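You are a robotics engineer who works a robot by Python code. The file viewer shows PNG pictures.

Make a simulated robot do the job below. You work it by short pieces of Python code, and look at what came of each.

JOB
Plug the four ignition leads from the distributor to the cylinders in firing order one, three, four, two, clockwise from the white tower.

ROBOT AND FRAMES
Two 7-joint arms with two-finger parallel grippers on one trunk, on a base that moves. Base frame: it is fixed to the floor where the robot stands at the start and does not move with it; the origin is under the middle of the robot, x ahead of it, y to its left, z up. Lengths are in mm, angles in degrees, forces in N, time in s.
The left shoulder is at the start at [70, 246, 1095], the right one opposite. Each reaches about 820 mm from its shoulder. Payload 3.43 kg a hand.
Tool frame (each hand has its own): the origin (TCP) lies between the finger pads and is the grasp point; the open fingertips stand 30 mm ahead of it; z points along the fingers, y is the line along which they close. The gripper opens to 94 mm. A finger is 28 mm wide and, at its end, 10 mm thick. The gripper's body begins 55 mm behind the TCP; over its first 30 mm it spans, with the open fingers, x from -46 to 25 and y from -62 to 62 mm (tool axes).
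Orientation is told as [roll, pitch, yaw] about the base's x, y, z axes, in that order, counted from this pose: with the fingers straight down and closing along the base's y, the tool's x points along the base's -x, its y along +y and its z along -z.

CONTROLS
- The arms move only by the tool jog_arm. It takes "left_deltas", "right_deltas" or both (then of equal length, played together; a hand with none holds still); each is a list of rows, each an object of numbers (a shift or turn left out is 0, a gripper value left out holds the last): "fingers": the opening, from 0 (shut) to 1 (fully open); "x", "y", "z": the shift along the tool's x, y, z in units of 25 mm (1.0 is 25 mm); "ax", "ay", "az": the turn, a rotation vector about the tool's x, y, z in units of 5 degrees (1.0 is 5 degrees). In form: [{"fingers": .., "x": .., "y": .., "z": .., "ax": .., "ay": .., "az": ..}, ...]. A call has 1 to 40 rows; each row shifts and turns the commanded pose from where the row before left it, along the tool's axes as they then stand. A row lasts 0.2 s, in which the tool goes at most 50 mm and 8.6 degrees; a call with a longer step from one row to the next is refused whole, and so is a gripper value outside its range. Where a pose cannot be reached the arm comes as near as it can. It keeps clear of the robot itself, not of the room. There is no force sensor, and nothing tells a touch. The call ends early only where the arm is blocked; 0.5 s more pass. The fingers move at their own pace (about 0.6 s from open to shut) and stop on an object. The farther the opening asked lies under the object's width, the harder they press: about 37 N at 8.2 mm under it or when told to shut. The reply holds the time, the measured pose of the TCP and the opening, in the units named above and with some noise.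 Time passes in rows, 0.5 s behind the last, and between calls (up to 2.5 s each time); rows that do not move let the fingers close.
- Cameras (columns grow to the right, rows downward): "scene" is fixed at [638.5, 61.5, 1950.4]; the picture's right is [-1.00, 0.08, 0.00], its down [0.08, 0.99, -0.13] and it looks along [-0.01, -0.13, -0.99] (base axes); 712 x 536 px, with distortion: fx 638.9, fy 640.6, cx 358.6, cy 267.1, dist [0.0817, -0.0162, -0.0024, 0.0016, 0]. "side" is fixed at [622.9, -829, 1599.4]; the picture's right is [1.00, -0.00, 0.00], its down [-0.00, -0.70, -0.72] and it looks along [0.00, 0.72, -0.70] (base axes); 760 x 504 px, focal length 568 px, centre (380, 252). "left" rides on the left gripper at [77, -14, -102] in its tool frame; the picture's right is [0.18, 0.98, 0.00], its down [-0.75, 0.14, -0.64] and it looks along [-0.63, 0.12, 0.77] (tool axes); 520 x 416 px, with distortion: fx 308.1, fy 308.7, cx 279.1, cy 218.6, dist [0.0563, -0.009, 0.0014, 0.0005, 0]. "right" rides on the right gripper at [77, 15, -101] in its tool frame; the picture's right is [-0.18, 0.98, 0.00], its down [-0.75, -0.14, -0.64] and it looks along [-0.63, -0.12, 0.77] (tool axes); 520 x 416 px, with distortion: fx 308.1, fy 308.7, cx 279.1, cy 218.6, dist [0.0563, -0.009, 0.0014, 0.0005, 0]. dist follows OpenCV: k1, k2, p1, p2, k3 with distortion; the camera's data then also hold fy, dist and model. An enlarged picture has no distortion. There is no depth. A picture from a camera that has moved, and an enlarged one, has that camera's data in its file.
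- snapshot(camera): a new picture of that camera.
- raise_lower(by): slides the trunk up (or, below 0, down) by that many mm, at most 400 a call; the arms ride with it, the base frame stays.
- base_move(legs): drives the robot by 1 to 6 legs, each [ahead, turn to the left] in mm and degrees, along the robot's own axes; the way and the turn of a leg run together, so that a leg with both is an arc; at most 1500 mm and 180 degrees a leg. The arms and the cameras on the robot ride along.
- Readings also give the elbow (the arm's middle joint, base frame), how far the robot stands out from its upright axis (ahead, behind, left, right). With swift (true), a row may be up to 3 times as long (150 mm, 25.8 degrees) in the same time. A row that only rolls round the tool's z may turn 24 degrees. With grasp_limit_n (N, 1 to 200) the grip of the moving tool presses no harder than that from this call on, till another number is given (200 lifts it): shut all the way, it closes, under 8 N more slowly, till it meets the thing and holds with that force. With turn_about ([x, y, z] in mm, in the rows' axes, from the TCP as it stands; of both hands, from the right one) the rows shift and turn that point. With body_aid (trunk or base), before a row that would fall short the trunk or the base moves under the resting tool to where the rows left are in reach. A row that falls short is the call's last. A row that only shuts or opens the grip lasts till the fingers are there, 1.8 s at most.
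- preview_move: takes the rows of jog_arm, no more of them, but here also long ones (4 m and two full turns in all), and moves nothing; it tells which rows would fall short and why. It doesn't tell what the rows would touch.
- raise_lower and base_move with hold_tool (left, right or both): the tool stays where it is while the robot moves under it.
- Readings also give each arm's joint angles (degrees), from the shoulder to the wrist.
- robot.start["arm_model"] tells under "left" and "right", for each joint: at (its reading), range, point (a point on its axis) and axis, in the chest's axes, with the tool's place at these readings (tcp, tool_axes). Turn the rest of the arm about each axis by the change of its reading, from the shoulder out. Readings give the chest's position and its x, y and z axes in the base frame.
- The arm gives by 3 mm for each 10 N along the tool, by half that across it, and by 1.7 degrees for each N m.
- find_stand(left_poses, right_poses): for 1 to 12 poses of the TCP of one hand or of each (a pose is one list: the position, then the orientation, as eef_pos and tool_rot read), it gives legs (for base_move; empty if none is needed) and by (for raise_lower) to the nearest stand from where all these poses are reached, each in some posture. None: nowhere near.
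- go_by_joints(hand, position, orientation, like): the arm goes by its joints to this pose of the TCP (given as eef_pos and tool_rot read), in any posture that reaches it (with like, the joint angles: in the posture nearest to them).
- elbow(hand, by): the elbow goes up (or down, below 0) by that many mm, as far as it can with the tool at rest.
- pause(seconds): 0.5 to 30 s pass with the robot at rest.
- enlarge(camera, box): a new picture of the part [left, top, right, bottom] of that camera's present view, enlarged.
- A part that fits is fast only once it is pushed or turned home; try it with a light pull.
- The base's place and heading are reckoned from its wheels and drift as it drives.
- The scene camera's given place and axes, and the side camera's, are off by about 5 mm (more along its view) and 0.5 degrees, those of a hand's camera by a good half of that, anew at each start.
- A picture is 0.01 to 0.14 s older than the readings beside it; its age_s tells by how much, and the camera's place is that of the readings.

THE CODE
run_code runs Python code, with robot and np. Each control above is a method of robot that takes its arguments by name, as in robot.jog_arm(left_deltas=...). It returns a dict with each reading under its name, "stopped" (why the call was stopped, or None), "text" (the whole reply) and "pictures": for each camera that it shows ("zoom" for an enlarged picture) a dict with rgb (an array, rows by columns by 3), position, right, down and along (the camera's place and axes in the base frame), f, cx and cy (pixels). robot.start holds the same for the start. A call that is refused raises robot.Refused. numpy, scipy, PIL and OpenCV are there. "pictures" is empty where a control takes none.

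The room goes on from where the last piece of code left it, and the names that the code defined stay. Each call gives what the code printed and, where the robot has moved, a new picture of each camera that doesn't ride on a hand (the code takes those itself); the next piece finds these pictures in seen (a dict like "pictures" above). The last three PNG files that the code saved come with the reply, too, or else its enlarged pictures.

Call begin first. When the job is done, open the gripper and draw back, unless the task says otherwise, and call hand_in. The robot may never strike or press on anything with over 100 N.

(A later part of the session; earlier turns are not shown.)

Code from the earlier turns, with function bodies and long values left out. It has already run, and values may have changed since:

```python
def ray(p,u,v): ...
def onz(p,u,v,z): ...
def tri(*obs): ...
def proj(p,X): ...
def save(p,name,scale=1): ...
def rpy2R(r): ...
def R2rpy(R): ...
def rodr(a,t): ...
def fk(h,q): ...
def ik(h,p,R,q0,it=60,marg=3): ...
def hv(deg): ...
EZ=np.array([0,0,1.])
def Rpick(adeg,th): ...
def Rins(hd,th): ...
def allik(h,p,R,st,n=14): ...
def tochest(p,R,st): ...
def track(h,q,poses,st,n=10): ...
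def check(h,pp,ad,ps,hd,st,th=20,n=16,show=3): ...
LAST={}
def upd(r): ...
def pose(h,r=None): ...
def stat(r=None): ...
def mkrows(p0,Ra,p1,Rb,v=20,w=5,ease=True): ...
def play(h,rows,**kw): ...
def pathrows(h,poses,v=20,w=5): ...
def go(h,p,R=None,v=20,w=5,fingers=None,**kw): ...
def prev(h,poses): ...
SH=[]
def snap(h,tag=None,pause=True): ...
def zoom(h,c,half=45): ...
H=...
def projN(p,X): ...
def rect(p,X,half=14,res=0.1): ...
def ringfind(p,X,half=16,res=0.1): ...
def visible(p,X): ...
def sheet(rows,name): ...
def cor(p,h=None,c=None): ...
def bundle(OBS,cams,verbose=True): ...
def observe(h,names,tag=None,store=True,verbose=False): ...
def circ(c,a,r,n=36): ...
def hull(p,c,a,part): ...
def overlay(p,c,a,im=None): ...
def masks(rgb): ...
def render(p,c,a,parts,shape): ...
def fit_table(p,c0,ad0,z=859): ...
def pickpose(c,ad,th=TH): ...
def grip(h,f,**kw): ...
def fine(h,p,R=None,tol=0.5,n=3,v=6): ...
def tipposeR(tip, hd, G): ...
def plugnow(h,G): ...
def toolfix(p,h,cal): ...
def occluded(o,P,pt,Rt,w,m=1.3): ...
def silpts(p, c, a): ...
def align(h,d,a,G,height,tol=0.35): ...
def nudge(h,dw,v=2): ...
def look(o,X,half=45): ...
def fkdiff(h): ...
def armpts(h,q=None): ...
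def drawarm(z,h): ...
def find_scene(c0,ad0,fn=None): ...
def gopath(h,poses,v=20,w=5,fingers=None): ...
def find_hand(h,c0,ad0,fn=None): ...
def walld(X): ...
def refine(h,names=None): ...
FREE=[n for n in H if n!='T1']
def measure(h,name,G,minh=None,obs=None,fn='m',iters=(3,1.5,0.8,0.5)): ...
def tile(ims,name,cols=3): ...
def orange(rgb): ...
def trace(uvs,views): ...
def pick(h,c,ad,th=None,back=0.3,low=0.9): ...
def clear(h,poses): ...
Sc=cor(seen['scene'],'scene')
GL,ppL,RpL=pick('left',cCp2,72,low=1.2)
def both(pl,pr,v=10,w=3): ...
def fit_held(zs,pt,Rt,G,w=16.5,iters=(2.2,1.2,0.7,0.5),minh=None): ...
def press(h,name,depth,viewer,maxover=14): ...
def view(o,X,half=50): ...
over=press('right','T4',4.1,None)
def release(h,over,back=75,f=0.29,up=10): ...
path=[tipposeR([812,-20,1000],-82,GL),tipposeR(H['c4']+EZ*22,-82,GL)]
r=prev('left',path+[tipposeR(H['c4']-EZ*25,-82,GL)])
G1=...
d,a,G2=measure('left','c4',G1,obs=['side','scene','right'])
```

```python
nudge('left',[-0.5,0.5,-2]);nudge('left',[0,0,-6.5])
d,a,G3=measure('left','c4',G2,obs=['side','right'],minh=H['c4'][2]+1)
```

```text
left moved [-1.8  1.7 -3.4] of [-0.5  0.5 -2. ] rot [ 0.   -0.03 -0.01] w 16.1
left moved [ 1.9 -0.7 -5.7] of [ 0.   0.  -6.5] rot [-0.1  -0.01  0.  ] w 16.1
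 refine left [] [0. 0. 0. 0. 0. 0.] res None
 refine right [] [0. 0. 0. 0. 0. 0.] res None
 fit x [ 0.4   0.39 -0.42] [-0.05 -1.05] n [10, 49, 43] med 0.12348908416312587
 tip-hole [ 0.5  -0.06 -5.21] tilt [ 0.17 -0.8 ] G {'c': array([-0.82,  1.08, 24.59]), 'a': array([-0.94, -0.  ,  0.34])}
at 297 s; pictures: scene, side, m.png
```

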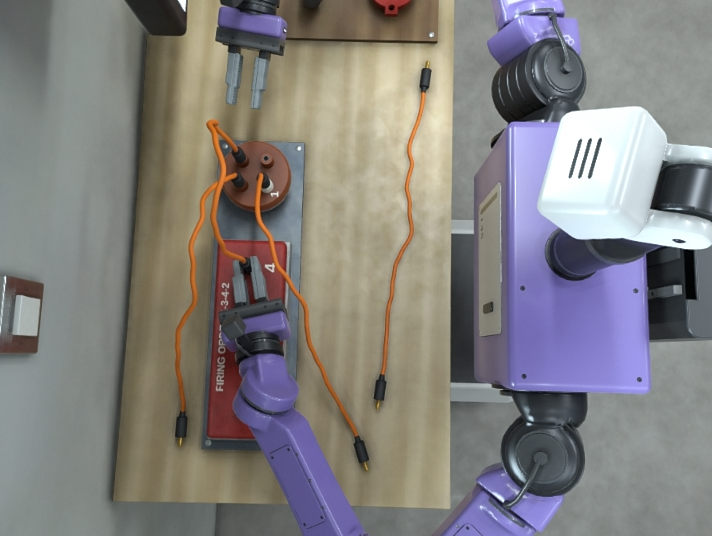

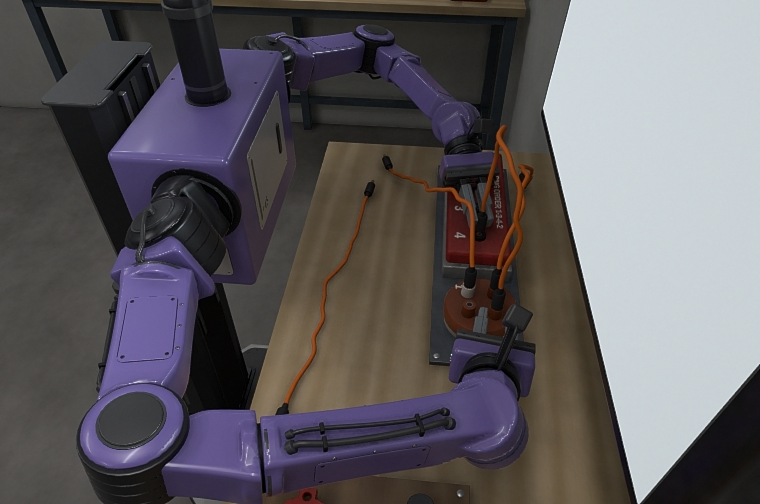

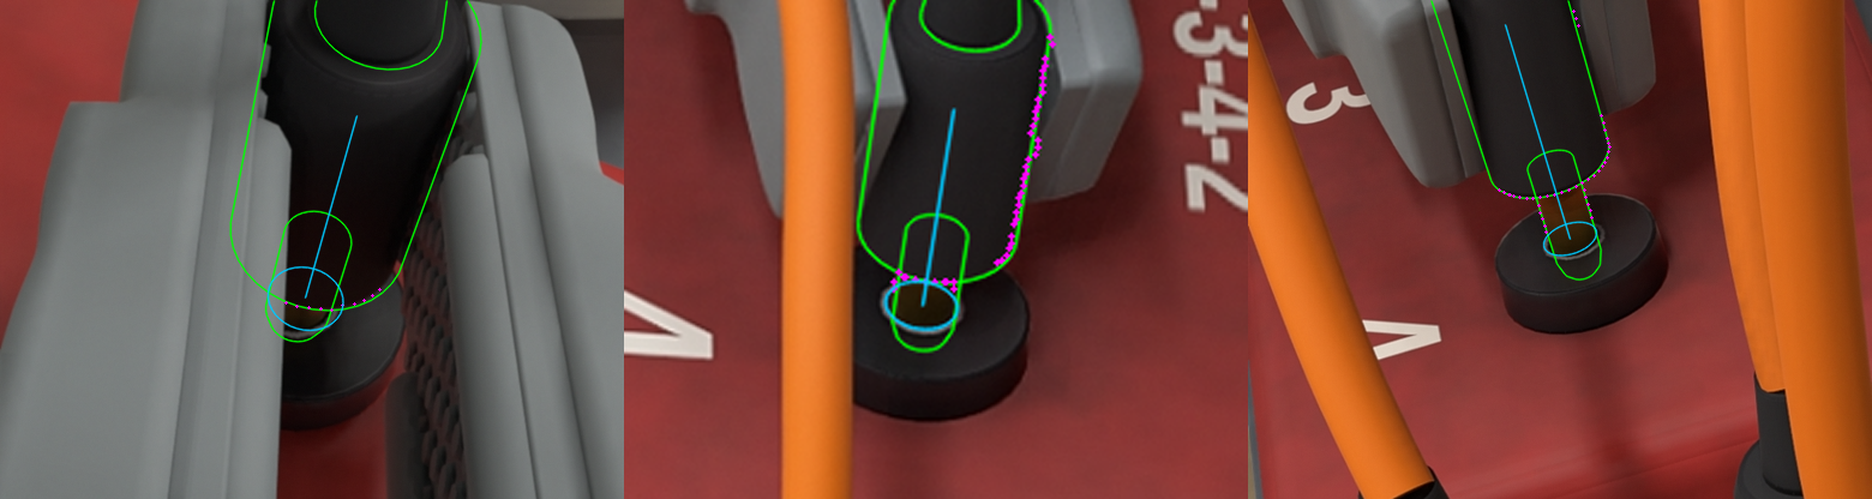

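```python
over=press('left','c4',5.2,None);print('over',over,pose('left')[0])
tile([view('left',H['c4']+EZ*15,62),view('side',H['c4']+EZ*15),view('right',H['c4']+EZ*10,44)],'a')
```

```text
left moved [-1.2  0.5 -3.8] of [ 0.   0.  -5.8] rot [ 0.08  0.11 -0.08] w 16.1
left moved [-0.3  0.5 -0.7] of [ 0.  0. -3.] rot [-0.07 -0.24  0.16] w 16.1
   cmd 8.8 got 4.7 need 10.8 [-0.6, 70.6, 97.7]
left moved [ 0.4 -1.1 -2.3] of [ 0.  0. -3.] rot [-0.09 -0.05 -0.01] w 16.1
   cmd 11.8 got 7.1 need 10.8 [-0.6, 70.7, 97.7]
left moved [-1.6  1.1 -0.9] of [ 0.  0. -3.] rot [-0.27 -0.27 -0.04] w 16.1
   cmd 14.8 got 9.7 need 10.8 [-0.8, 70.9, 97.4]
left moved [ 0.7 -0.2 -1.7] of [ 0.  0. -3.] rot [ 0.   -0.03  0.09] w 16.1
   cmd 17.8 got 11.4 need 10.8 [-0.9, 70.9, 97.4]
left moved [-0.1  0.1 -0.1] of [ 0.  0. -2.] rot [-0.19 -0.09 -0.11] w 16.1
   last: cmd 19.8 got 11.5
over 8.3 [800.1 -63.8 950.6]
at 304 s; pictures: scene, side, a.png
```

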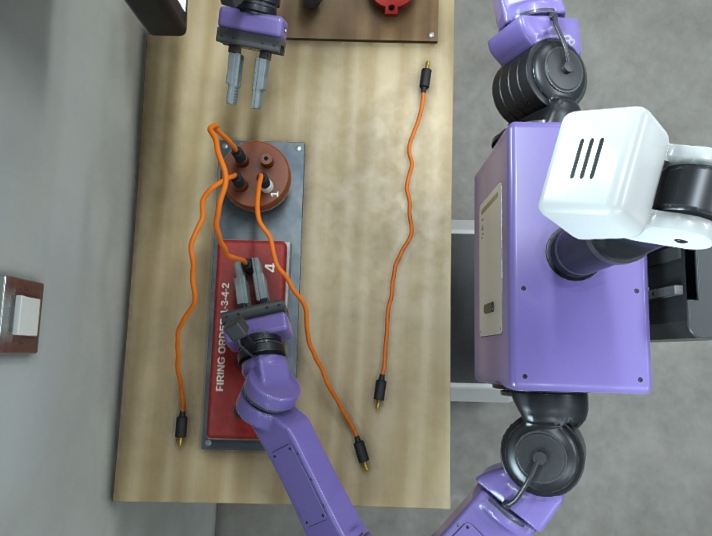

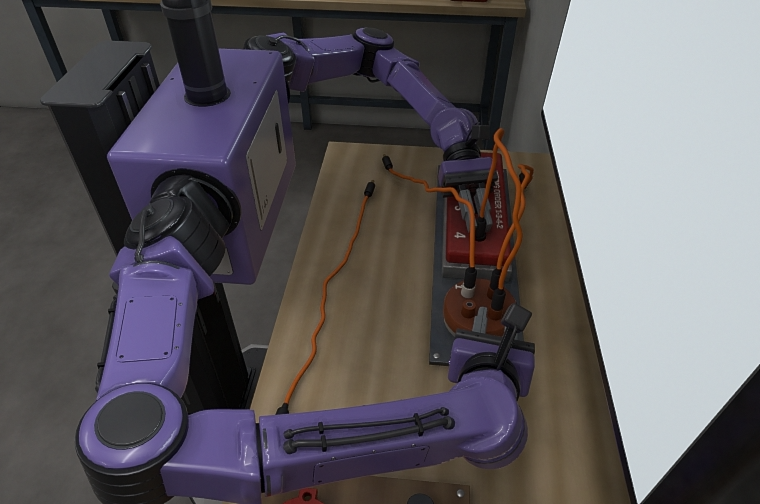

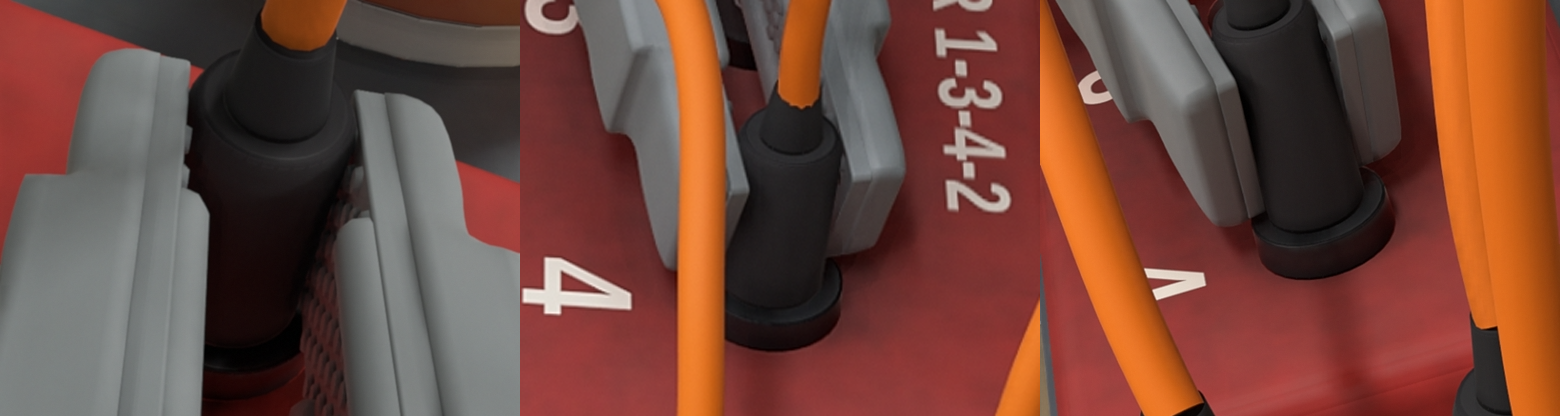

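```python
ok=release('left',over,back=90,f=0.34,up=25)
tile([view('left',H['c4']+EZ*15,55),view('side',H['c4']+EZ*15),view('right',H['c4']+EZ*10,44)],'a');FREE.remove('c4')
cDp,adDp=find_scene(onz(Sc,181,425,859),85,'b')
```

```text
left moved [ 0.  -0.8  1.6] of [ 0.   0.  11.8] rot [ 1.29  0.89 -0.28] w 16.1
rise under pull 2.1000000000000227 [0.9, 69.8, 98.7]
NOT HELD
plug [939.52 160.44 859.  ] 83.7 e 0.07
at 307 s; pictures: scene, side, a.png, b.png
```

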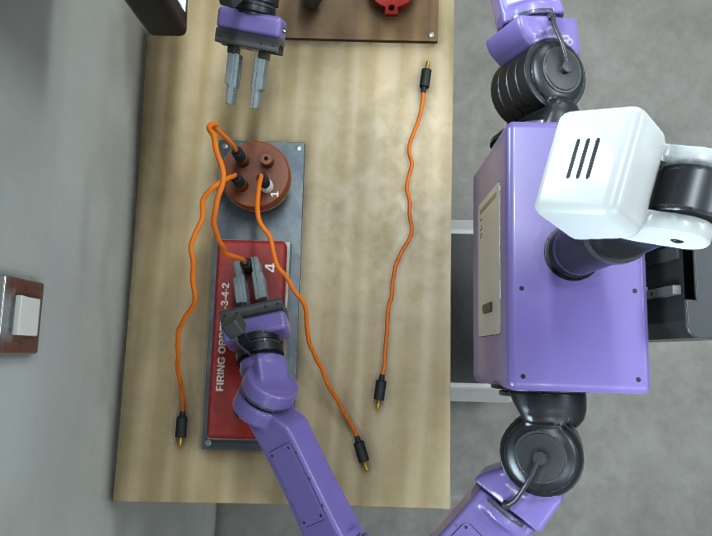

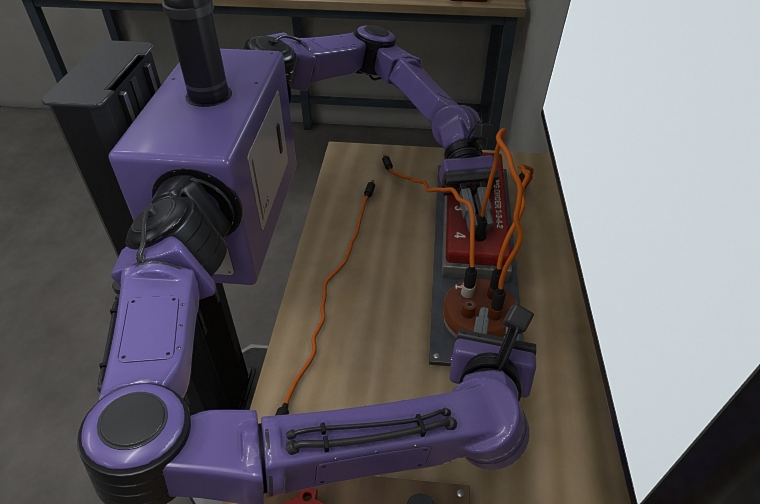

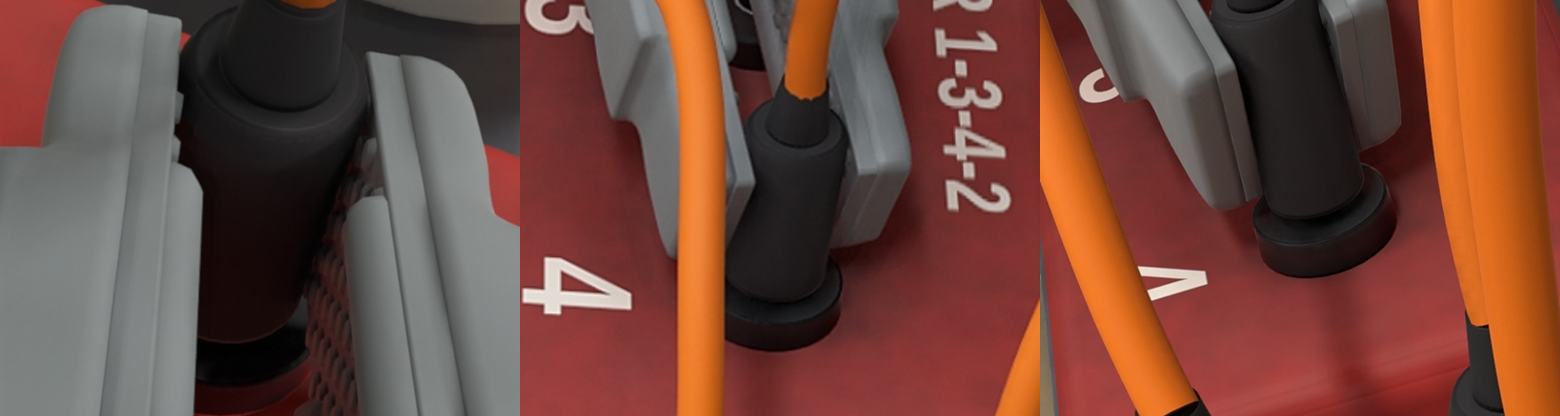

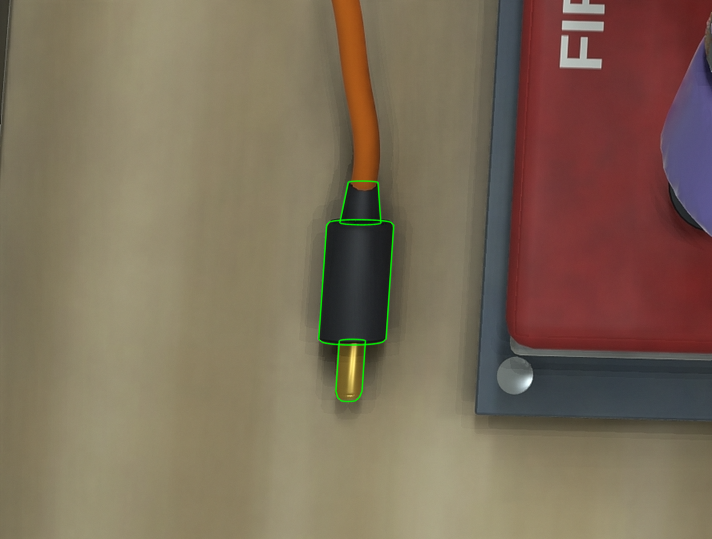

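```python
ims=[]
def rd(h): upd(robot.pause(seconds=0.5));print('    ',pose(h)[0],LAST[h+'_tool_rot'],'chest z',LAST['chest position'][2])
for dz in(-4,-4,-4,-2):
    nudge('left',[0,0,dz]);rd('left')
ims.append(view('right',H['c4']+EZ*10,44))
for dz in(5,3,2):
    nudge('left',[0,0,dz]);rd('left')
ims.append(view('right',H['c4']+EZ*10,44))
tile(ims,'a')
```

```text
left moved [-0.2  0.3 -0.2] of [ 0.  0. -4.] rot [-0.67 -0.27 -0.03] w 16.1
     [799.8 -64.1 952.5] [-0.2, 70.4, 98.0] chest z 1091.0
left moved [ 0.4 -1.  -0.8] of [ 0.  0. -4.] rot [-0.46 -0.33  0.05] w 16.1
     [800.2 -65.2 951.5] [-0.9, 70.9, 97.4] chest z 1089.2
left moved [-0.2  0.7 -1.5] of [ 0.  0. -4.] rot [-0.18 -0.15  0.08] w 16.1
     [800.  -64.4 949.9] [-1.3, 71.1, 97.1] chest z 1089.3
left moved [-0.1  0.   0. ] of [ 0.  0. -2.] rot [-0.29 -0.13  0.08] w 16.1
     [799.9 -64.3 949.9] [-1.6, 71.4, 96.7] chest z 1090.3
left moved [ 0.2 -0.2  0.2] of [0. 0. 5.] rot [ 0.56  0.36 -0.05] w 16.1
     [800.2 -64.6 950. ] [-0.3, 70.8, 97.7] chest z 1090.4
left moved [ 0.1 -0.1  0.2] of [0. 0. 3.] rot [0.2  0.03 0.3 ] w 16.1
     [800.3 -64.8 950.2] [-0.3, 70.6, 98.0] chest z 1090.5
left moved [0. 0. 0.] of [0. 0. 2.] rot [ 0.18  0.13 -0.08] w 16.1
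     [800.3 -64.9 950.3] [0.1, 70.4, 98.2] chest z 1090.5
at 317 s; pictures: scene, side, a.png
```

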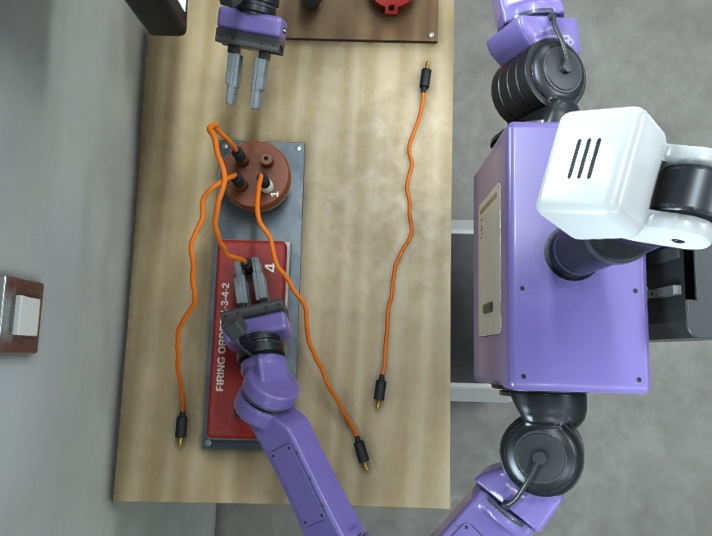

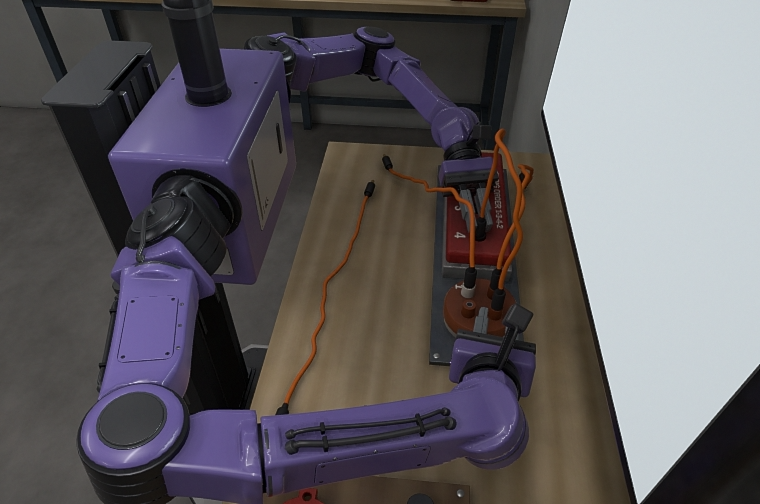

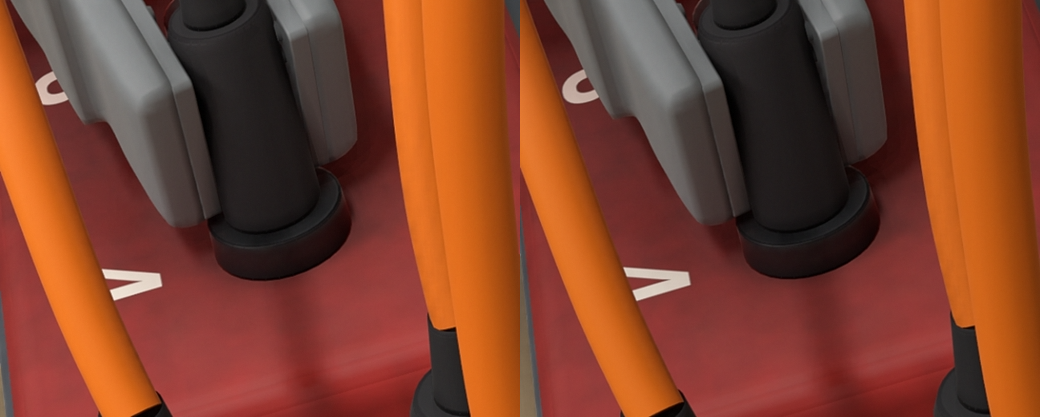

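```python
nudge('left',[0,0,1.8]);rd('left');ims=[view('right',H['c4']+EZ*10,44)]
nudge('left',[0,0,-2]);rd('left')
grip('left',0.34);pt,Rt=pose('left');go('left',pt-Rt[:,2]*90+EZ*25,Rt,v=8)
tile(ims+[view('left',H['c4']+EZ*15,55),view('right',H['c4']+EZ*10,44)],'a')
```

```text
left moved [ 0.2 -0.1  0.1] of [0.  0.  1.8] rot [ 0.17  0.23 -0.06] w 16.1
     [800.5 -64.6 951.8] [0.8, 69.9, 98.8] chest z 1090.4
left moved [-0.2  0.1  0. ] of [ 0.  0. -2.] rot [-0.16 -0.27  0.26] w 16.1
     [800.3 -64.5 951.8] [0.3, 70.2, 98.3] chest z 1090.6
left width 32.3 [800.1 -64.8 951.6]
left at [ 787.3   18.3 1006.9] err [-0.9  -0.69 -0.33] rot err 0.0 w 32.3 q [ 70.  72. 108. 124. 121.  39. -61.]
at 324 s; pictures: scene, side, a.png
```

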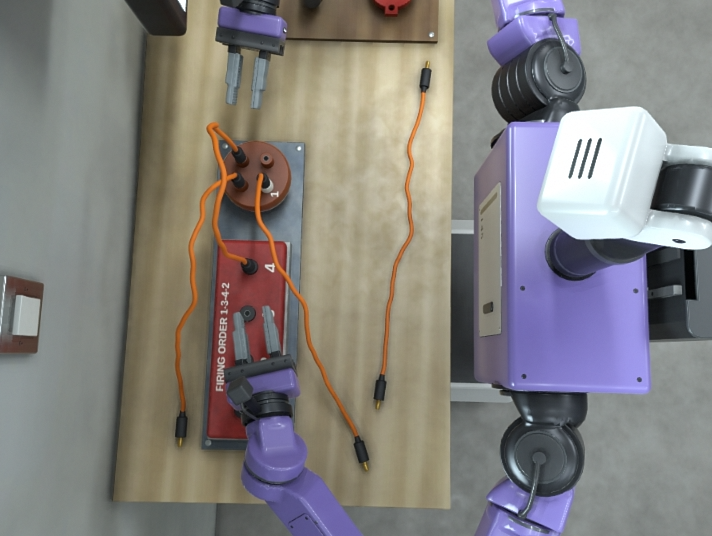

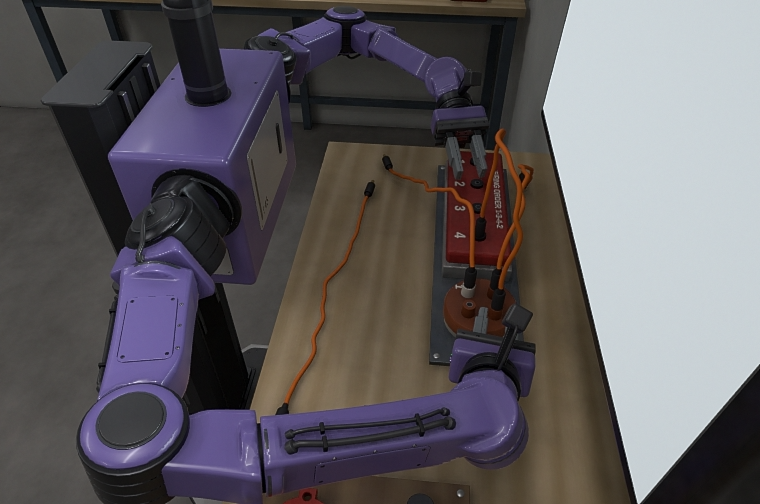

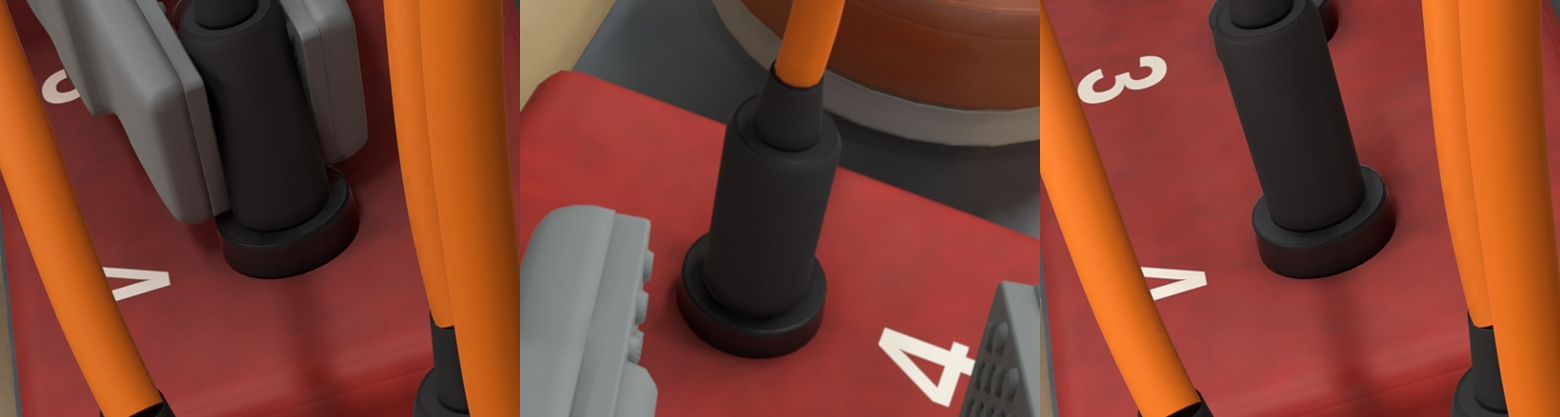

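```python
ppL,RpL=pickpose(cDp,adDp)
path=[(np.array([810,150,1030.]),Rins(-80,20)),(np.array([925,215,1010.]),RpL),(ppL+np.array([6,25,40]),RpL),(ppL+np.array([2,5,20]),RpL)]
clear('left',path+[(ppL,RpL)]);r=prev('left',path+[(ppL,RpL)])
if 'every row' in r['text']:
    gopath('left',path,v=14,w=4,fingers=0.4)
    cDp2,adDp2=find_hand('left',cDp,adDp,'a');save(SH[-1],'l',1.5)
```

```text
clear wall 51 switch 59 panel 999 lowest 927
every row is in reach
left at [940.7 157.3 904.2] err [0.3  2.06 0.01] rot 0.3 w 37.4 q [ 96.  34.  80.  75.  40. 121. -91.] elb [ 680.  315. 1110.]
plug(hand) [941.17 158.43 859.  ] 83.8 e 0.1
at 335 s; pictures: scene, side, a.png, l.png
```

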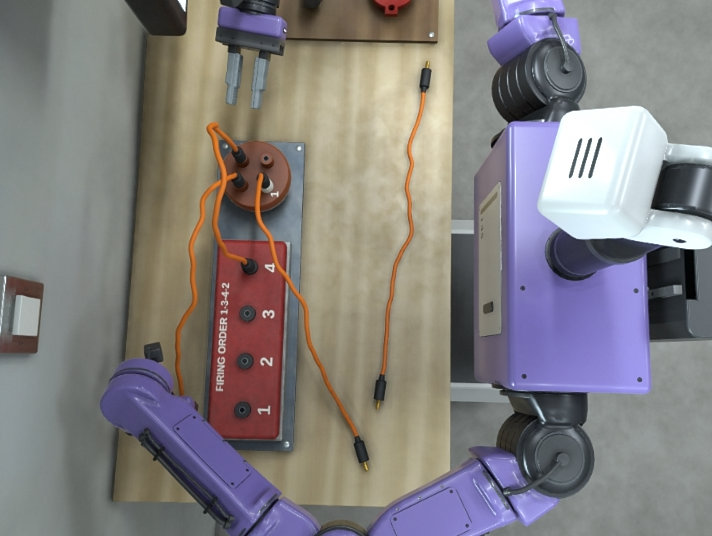

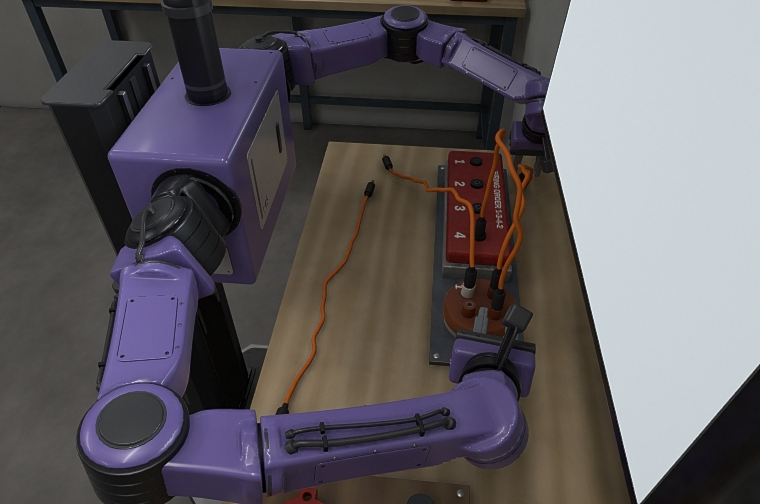

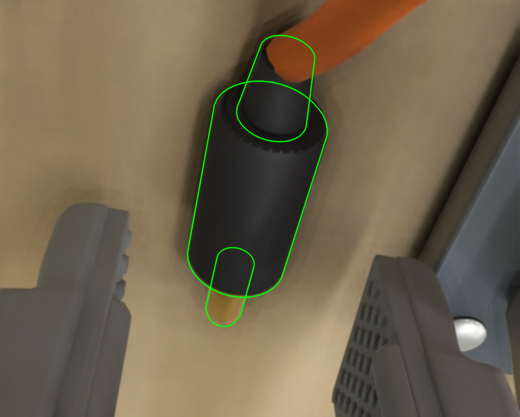

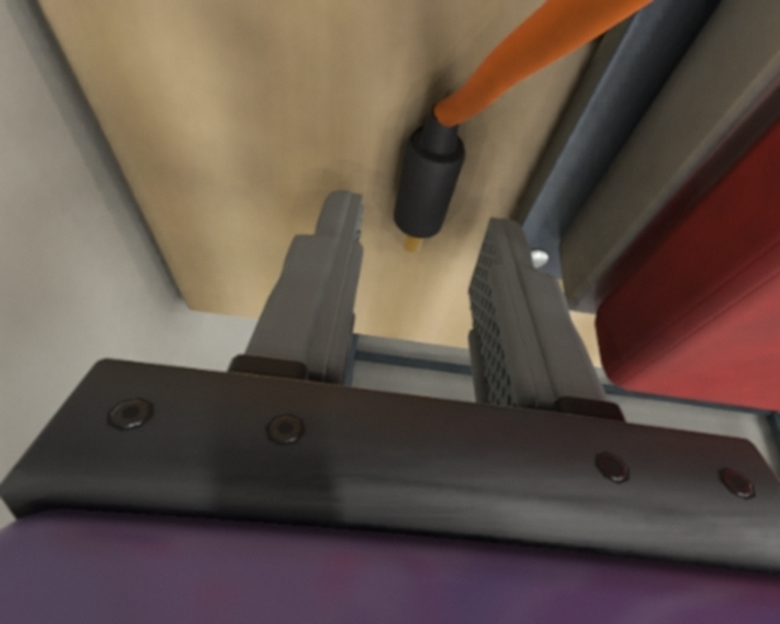

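```python
GL,ppL,RpL=pick('left',cDp2,83.8,low=1.0,back=0.8)
path=[(ppL+np.array([0,0,75]),RpL),tipposeR([890,130,975],-84,GL),tipposeR([820,60,975],-80,GL),tipposeR(H['c3']+EZ*22,-78,GL)]
clear('left',path);r=prev('left',path+[tipposeR(H['c3']-EZ*25,-78,GL)])
if 'every row' in r['text']:
    gopath('left',path,v=9,w=3.5)
    pt,Rt=tipposeR(H['c3']+EZ*9,-78,GL);nudge('left',pt-pose('left')[0],v=3)
    d,a,G1=measure('left','c3',GL,obs=['side','scene']);save(snap('right'),'r',1.5)
```

```text
left at [939.9 145.7 903.5] err [-0.08 -1.73  0.31] rot err 0.5 w 37.4 q [ 95.  32.  80.  74.  40. 121. -91.]
left at [939.6 147.4 885.5] err [-0.38 -0.03 -0.69] rot err 0.0 w 37.4 q [ 93.  32.  80.  74.  40. 119. -89.]
left moved [ 0.7  0.4 -1.8] of [ 0.38  0.03 -2.31] rot [-0.1   0.01  0.  ] w 37.4
err [0.32 0.37 0.51]
left width 15.4 [940.5 147.7 883.4]
{'c': array([-1.74,  0.  , 26.6 ]), 'a': array([-0.94,  0.  ,  0.34])}
clear wall 52 switch 46 panel 999 lowest 926
every row is in reach
left at [806.3  11.5 991.1] err [ 0.57  0.81 -0.04] rot 0.11 w 15.4 q [ 61.  68. 115. 122. 111.  36. -54.] elb [ 559.  450. 1042.]
left moved [ -0.6  -1.8 -11.8] of [ -0.57  -0.81 -12.96] rot [0. 0. 0.] w 15.4
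 refine left [] [0. 0. 0. 0. 0. 0.] res None
 fit x [0.32 0.97 0.18] [0.05 0.61] n [0, 76, 12] med 0.05250117124565795
 tip-hole [-0.6   0.22  9.88] tilt [-0.11  0.6 ] G {'c': array([-2.24,  0.32, 25.75]), 'a': array([-0.94,  0.  ,  0.33])}
at 355 s; pictures: scene, side, m.png, r.png
```

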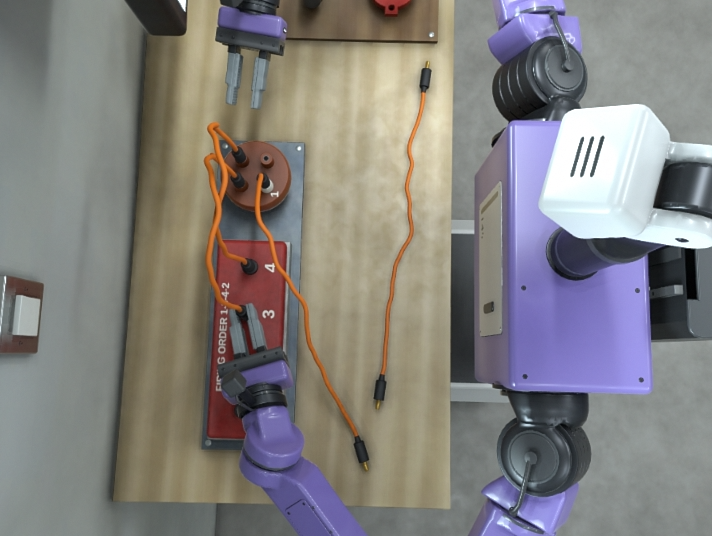

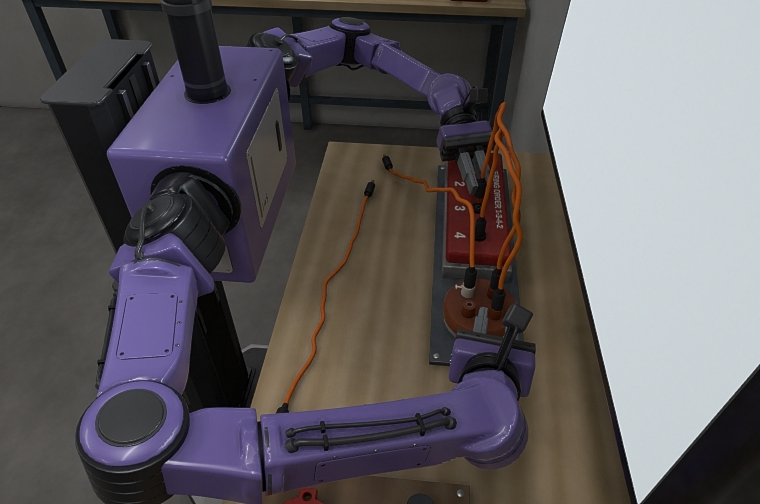

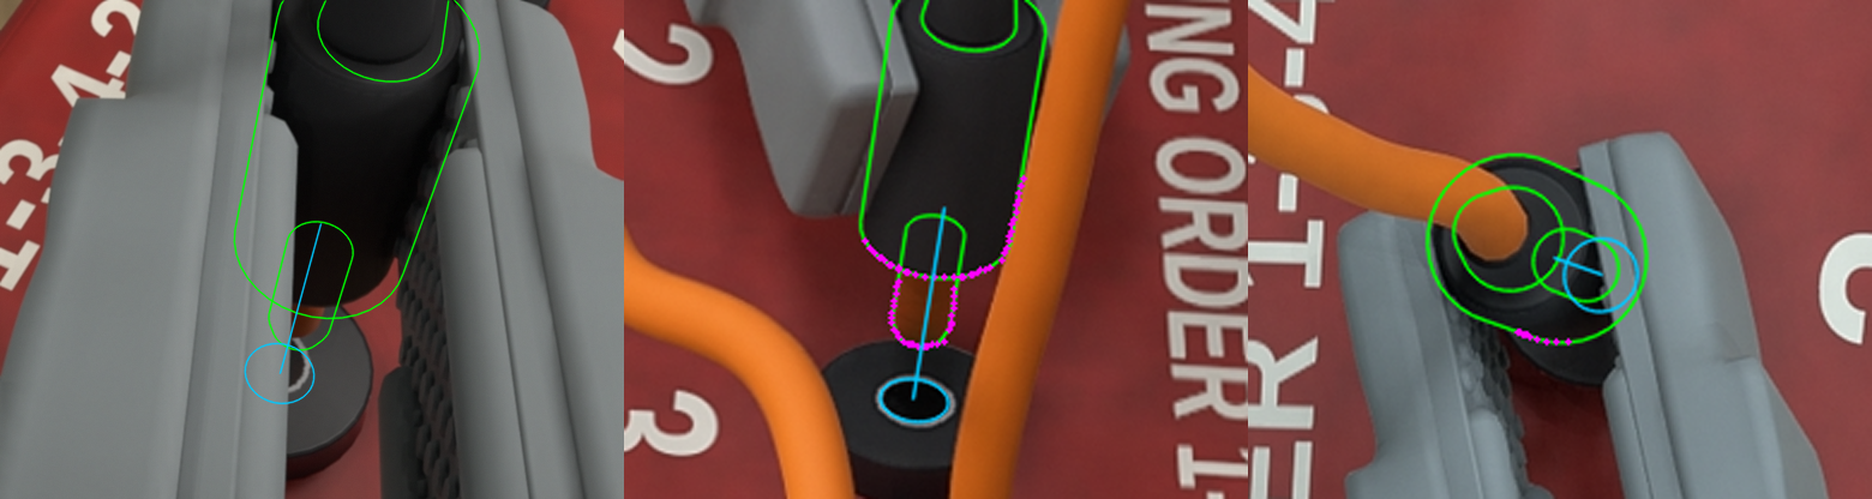

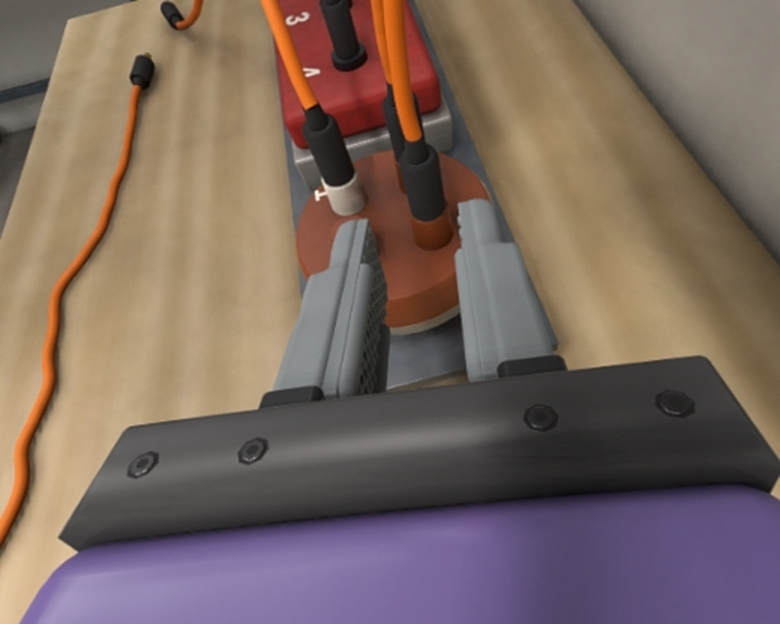

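```python
nudge('left',[0.4,0,-6.5])
d,a,G2=measure('left','c3',G1,obs=['side','scene'])
```

```text
left moved [ 1.5 -0.1 -7.7] of [ 0.4  0.  -6.5] rot [0. 0. 0.] w 15.4
 refine left [] [0. 0. 0. 0. 0. 0.] res None
 fit x [ 0.23 -0.31 -1.36] [-0.03  0.39] n [16, 60, 0] med 0.09144556736435222
 tip-hole [ 0.81 -0.02  3.55] tilt [-0.17  0.99] G {'c': array([-0.85,  0.55, 25.59]), 'a': array([-0.95,  0.  ,  0.33])}
at 356 s; pictures: scene, side, m.png
```

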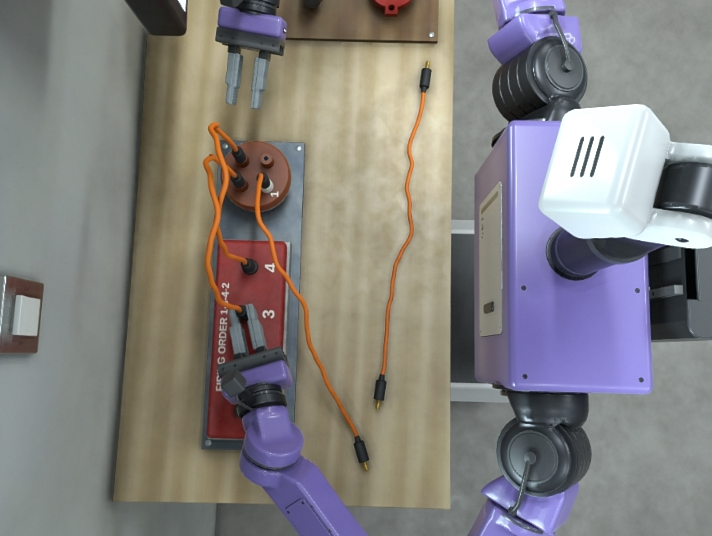

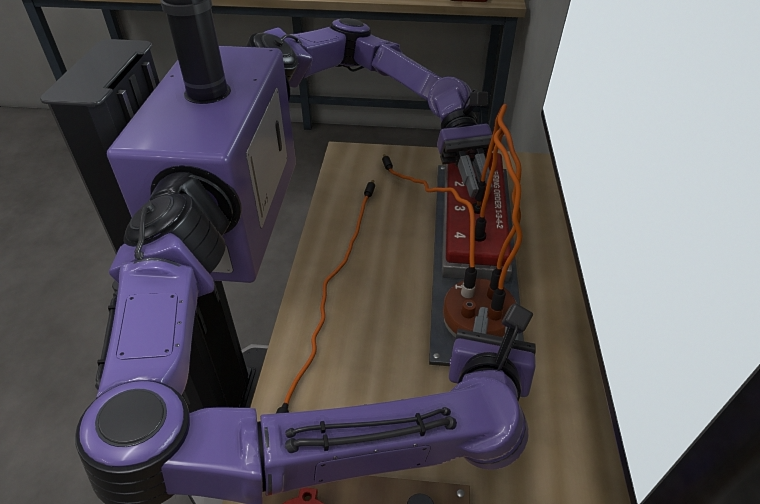

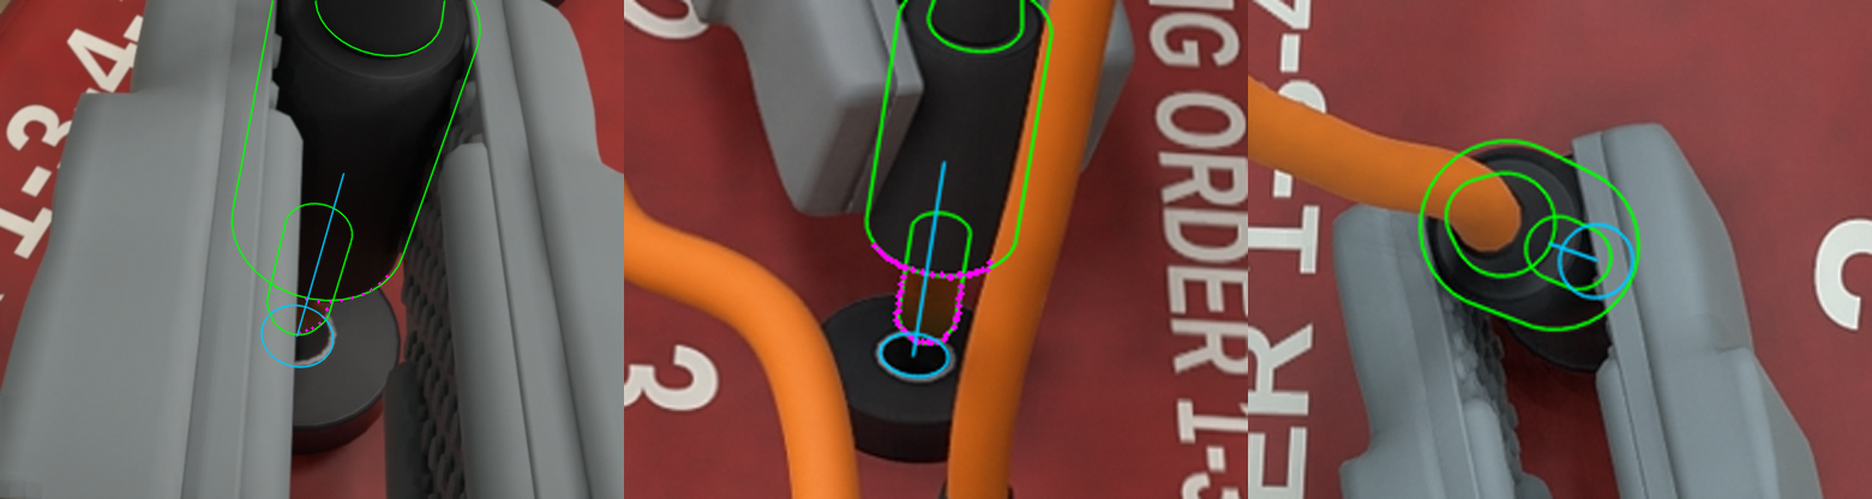

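```python
nudge('left',[-0.6,0,-2]);nudge('left',[0,0,-6.5]);rd('left');neutral=pose('left')[1]
d,a,G3=measure('left','c3',G2,obs=['side'],minh=H['c3'][2]+1)
```

```text
left moved [-1.9  0.1 -1.1] of [-0.6  0.  -2. ] rot [ 0.01 -0.03 -0.01] w 15.4
left moved [ 0.3 -0.4 -6.1] of [ 0.   0.  -6.5] rot [-0.08 -0.09  0.09] w 15.4
     [805.7   9.3 964.1] [-0.6, 70.1, 101.6] chest z 1094.8
 refine left [] [0. 0. 0. 0. 0. 0.] res None
 fit x [-0.56 -0.28  1.02] [-0.07 -0.28] n [5, 21] med 0.08455454353776318
 tip-hole [ 0.04 -0.66 -4.83] tilt [0.12 0.66] G {'c': array([-1.72, -0.02, 26.19]), 'a': array([-0.94, -0.  ,  0.33])}
at 359 s; pictures: scene, side, m.png
```

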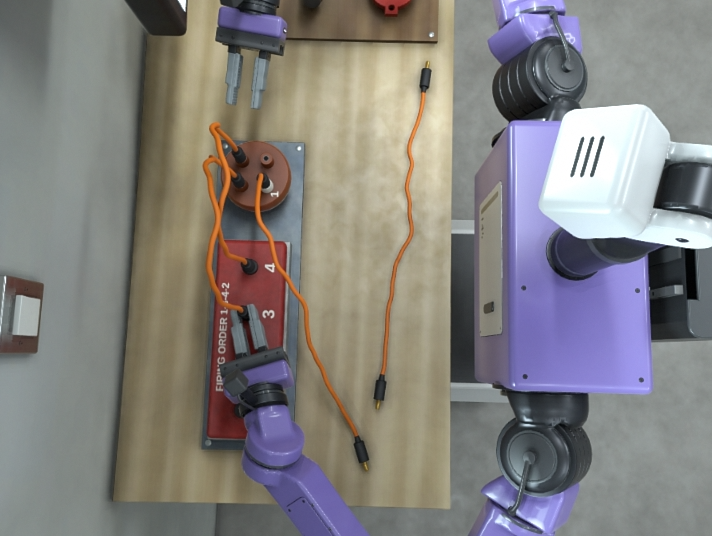

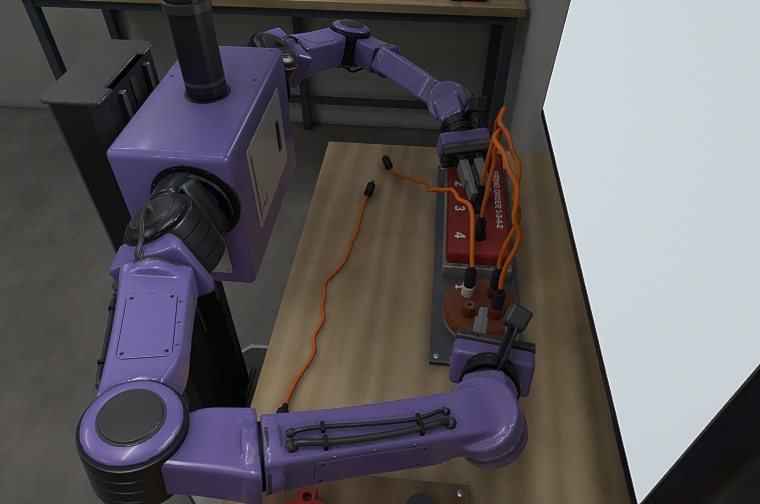

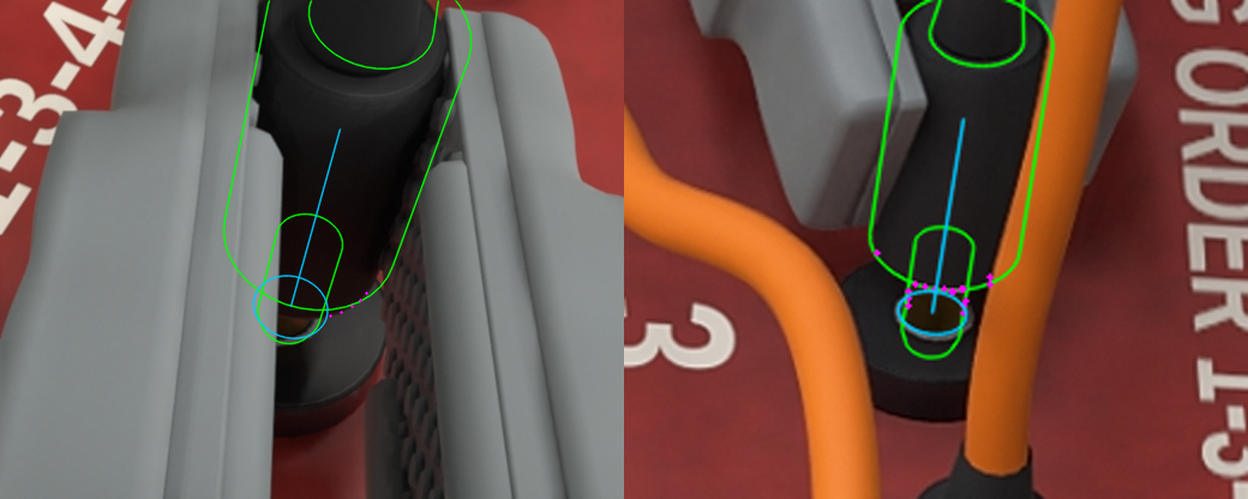

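```python
def bend(h,neutral):
    R=pose(h)[1];return float(np.degrees(np.arcsin(R[2,2])-np.arcsin(neutral[2,2])))
over=press('left','c3',4.4,None);print('over',over,pose('left')[0],'bend',bend('left',neutral))
tile([view('left',H['c3']+EZ*15,62),view('side',H['c3']+EZ*15)],'a')
```

```text
left moved [ 0.4  1.  -6.1] of [ 0.   0.  -6.6] rot [-0.19 -0.07 -0.11] w 15.4
left moved [-0.4 -0.5 -1.3] of [ 0.  0. -3.] rot [-0.27 -0.19  0.08] w 15.4
   cmd 9.6 got 7.5 need 11.6 [-1.1, 70.5, 101.0]
left moved [-0.9  0.3 -0.4] of [ 0.  0. -3.] rot [-0.07 -0.18 -0.03] w 15.4
   cmd 12.6 got 7.9 need 11.6 [-1.6, 70.6, 100.5]
left moved [ 1.1 -1.8 -4.7] of [ 0.  0. -3.] rot [ 0.1  -0.01  0.09] w 15.4
   cmd 15.6 got 12.7 need 11.6 [-1.7, 70.5, 100.5]
left moved [-0.1  0.2 -0.1] of [ 0.  0. -2.] rot [-0.41 -0.01  0.31] w 15.4
   last: cmd 17.6 got 12.8
over 4.799999999999933 [805.9   8.5 951.3] bend 0.8056614582837418
at 365 s; pictures: scene, side, a.png
```

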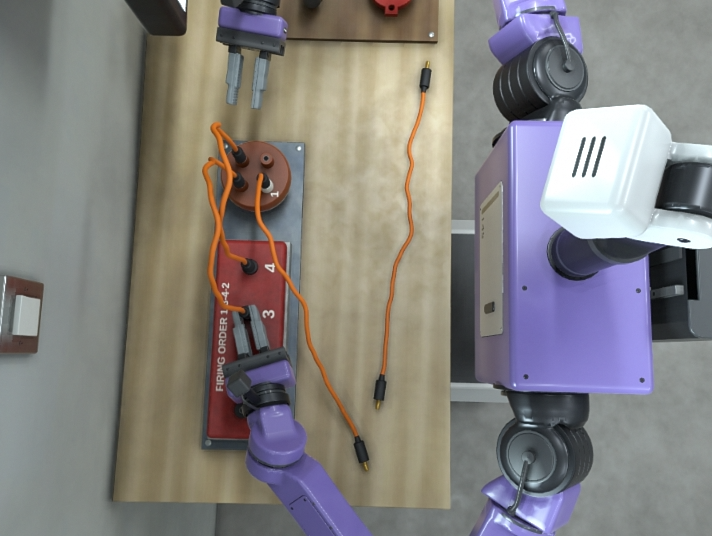

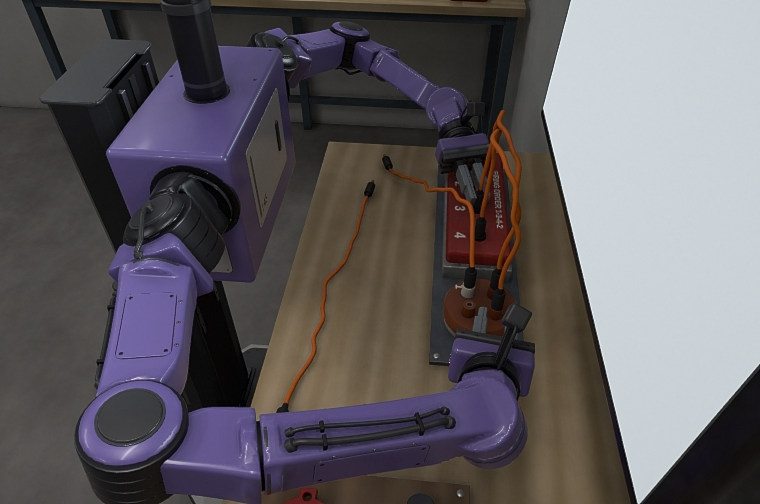

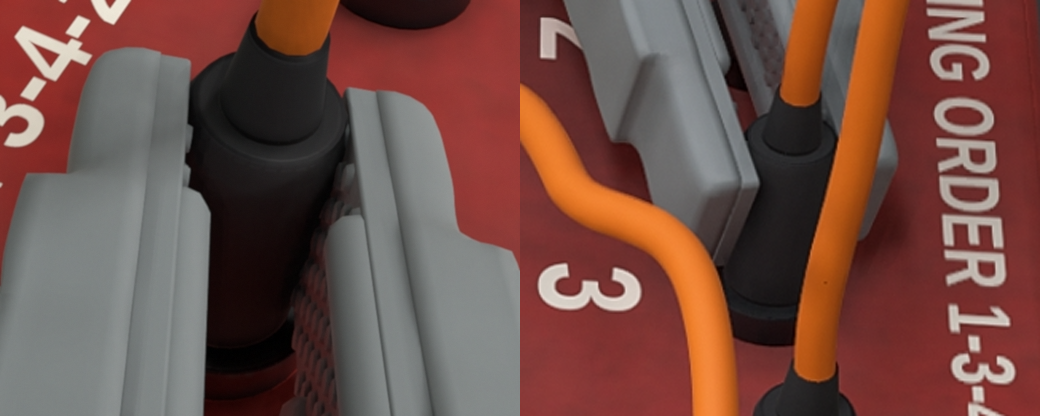

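```python
def release(h,neutral,back=90,f=0.34,up=25):
    z0=pose(h)[0][2];nudge(h,[0,0,-2]);upd(robot.pause(seconds=0.5));print('  extra push moved',pose(h)[0][2]-z0,'bend',bend(h,neutral))
    z0=pose(h)[0][2]
    for i in range(8):
        b=bend(h,neutral)
        if b<-0.12: break
        nudge(h,[0,0,min(4,max(1.2,(b+0.2)*6))]);print('   bend',round(bend(h,neutral),2),'rise',round(pose(h)[0][2]-z0,1))
    upd(robot.pause(seconds=0.5));rise=pose(h)[0][2]-z0;print('rise under light pull',rise)
    if rise>2.2: print('NOT HELD');return False
    nudge(h,[0,0,-2]);grip(h,f)
    pt,Rt=pose(h);go(h,pt-Rt[:,2]*back+EZ*up,Rt,v=8);return True
ok=release('left',neutral)
tile([view('left',H['c3']+EZ*15,55),view('side',H['c3']+EZ*15)],'a');FREE.remove('c3');save(SH[-1],'l',1.5)
```

```text
left moved [-0.1  0.1 -0.1] of [ 0.  0. -2.] rot [ 0.01 -0.03  0.09] w 15.4
  extra push moved -0.09999999999990905 bend 0.8056614582837481
left moved [ 0.3 -0.1  0.1] of [0. 0. 4.] rot [ 0.25  0.29 -0.16] w 15.4
   bend 0.5 rise 0.1
left moved [ 0.2 -0.2  0.2] of [0. 0. 4.] rot [ 0.34  0.31 -0.16] w 15.4
   bend 0.1 rise 0.3
left moved [ 0.  -0.2  0.1] of [0.   0.   1.79] rot [0.29 0.1  0.21] w 15.4
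   bend -0.2 rise 0.4
rise under light pull 0.5
left moved [ 0.   0.  -0.1] of [ 0.  0. -2.] rot [ 0.01 -0.07 -0.01] w 15.4
left width 32.5 [805.4   8.1 950.8]
left at [ 787.1   93.  1008.1] err [0.01 2.39 1.37] rot err 0.28 w 32.5 q [ 56.  85. 121. 125. 131.  43. -74.]
at 374 s; pictures: scene, side, a.png, l.png
```

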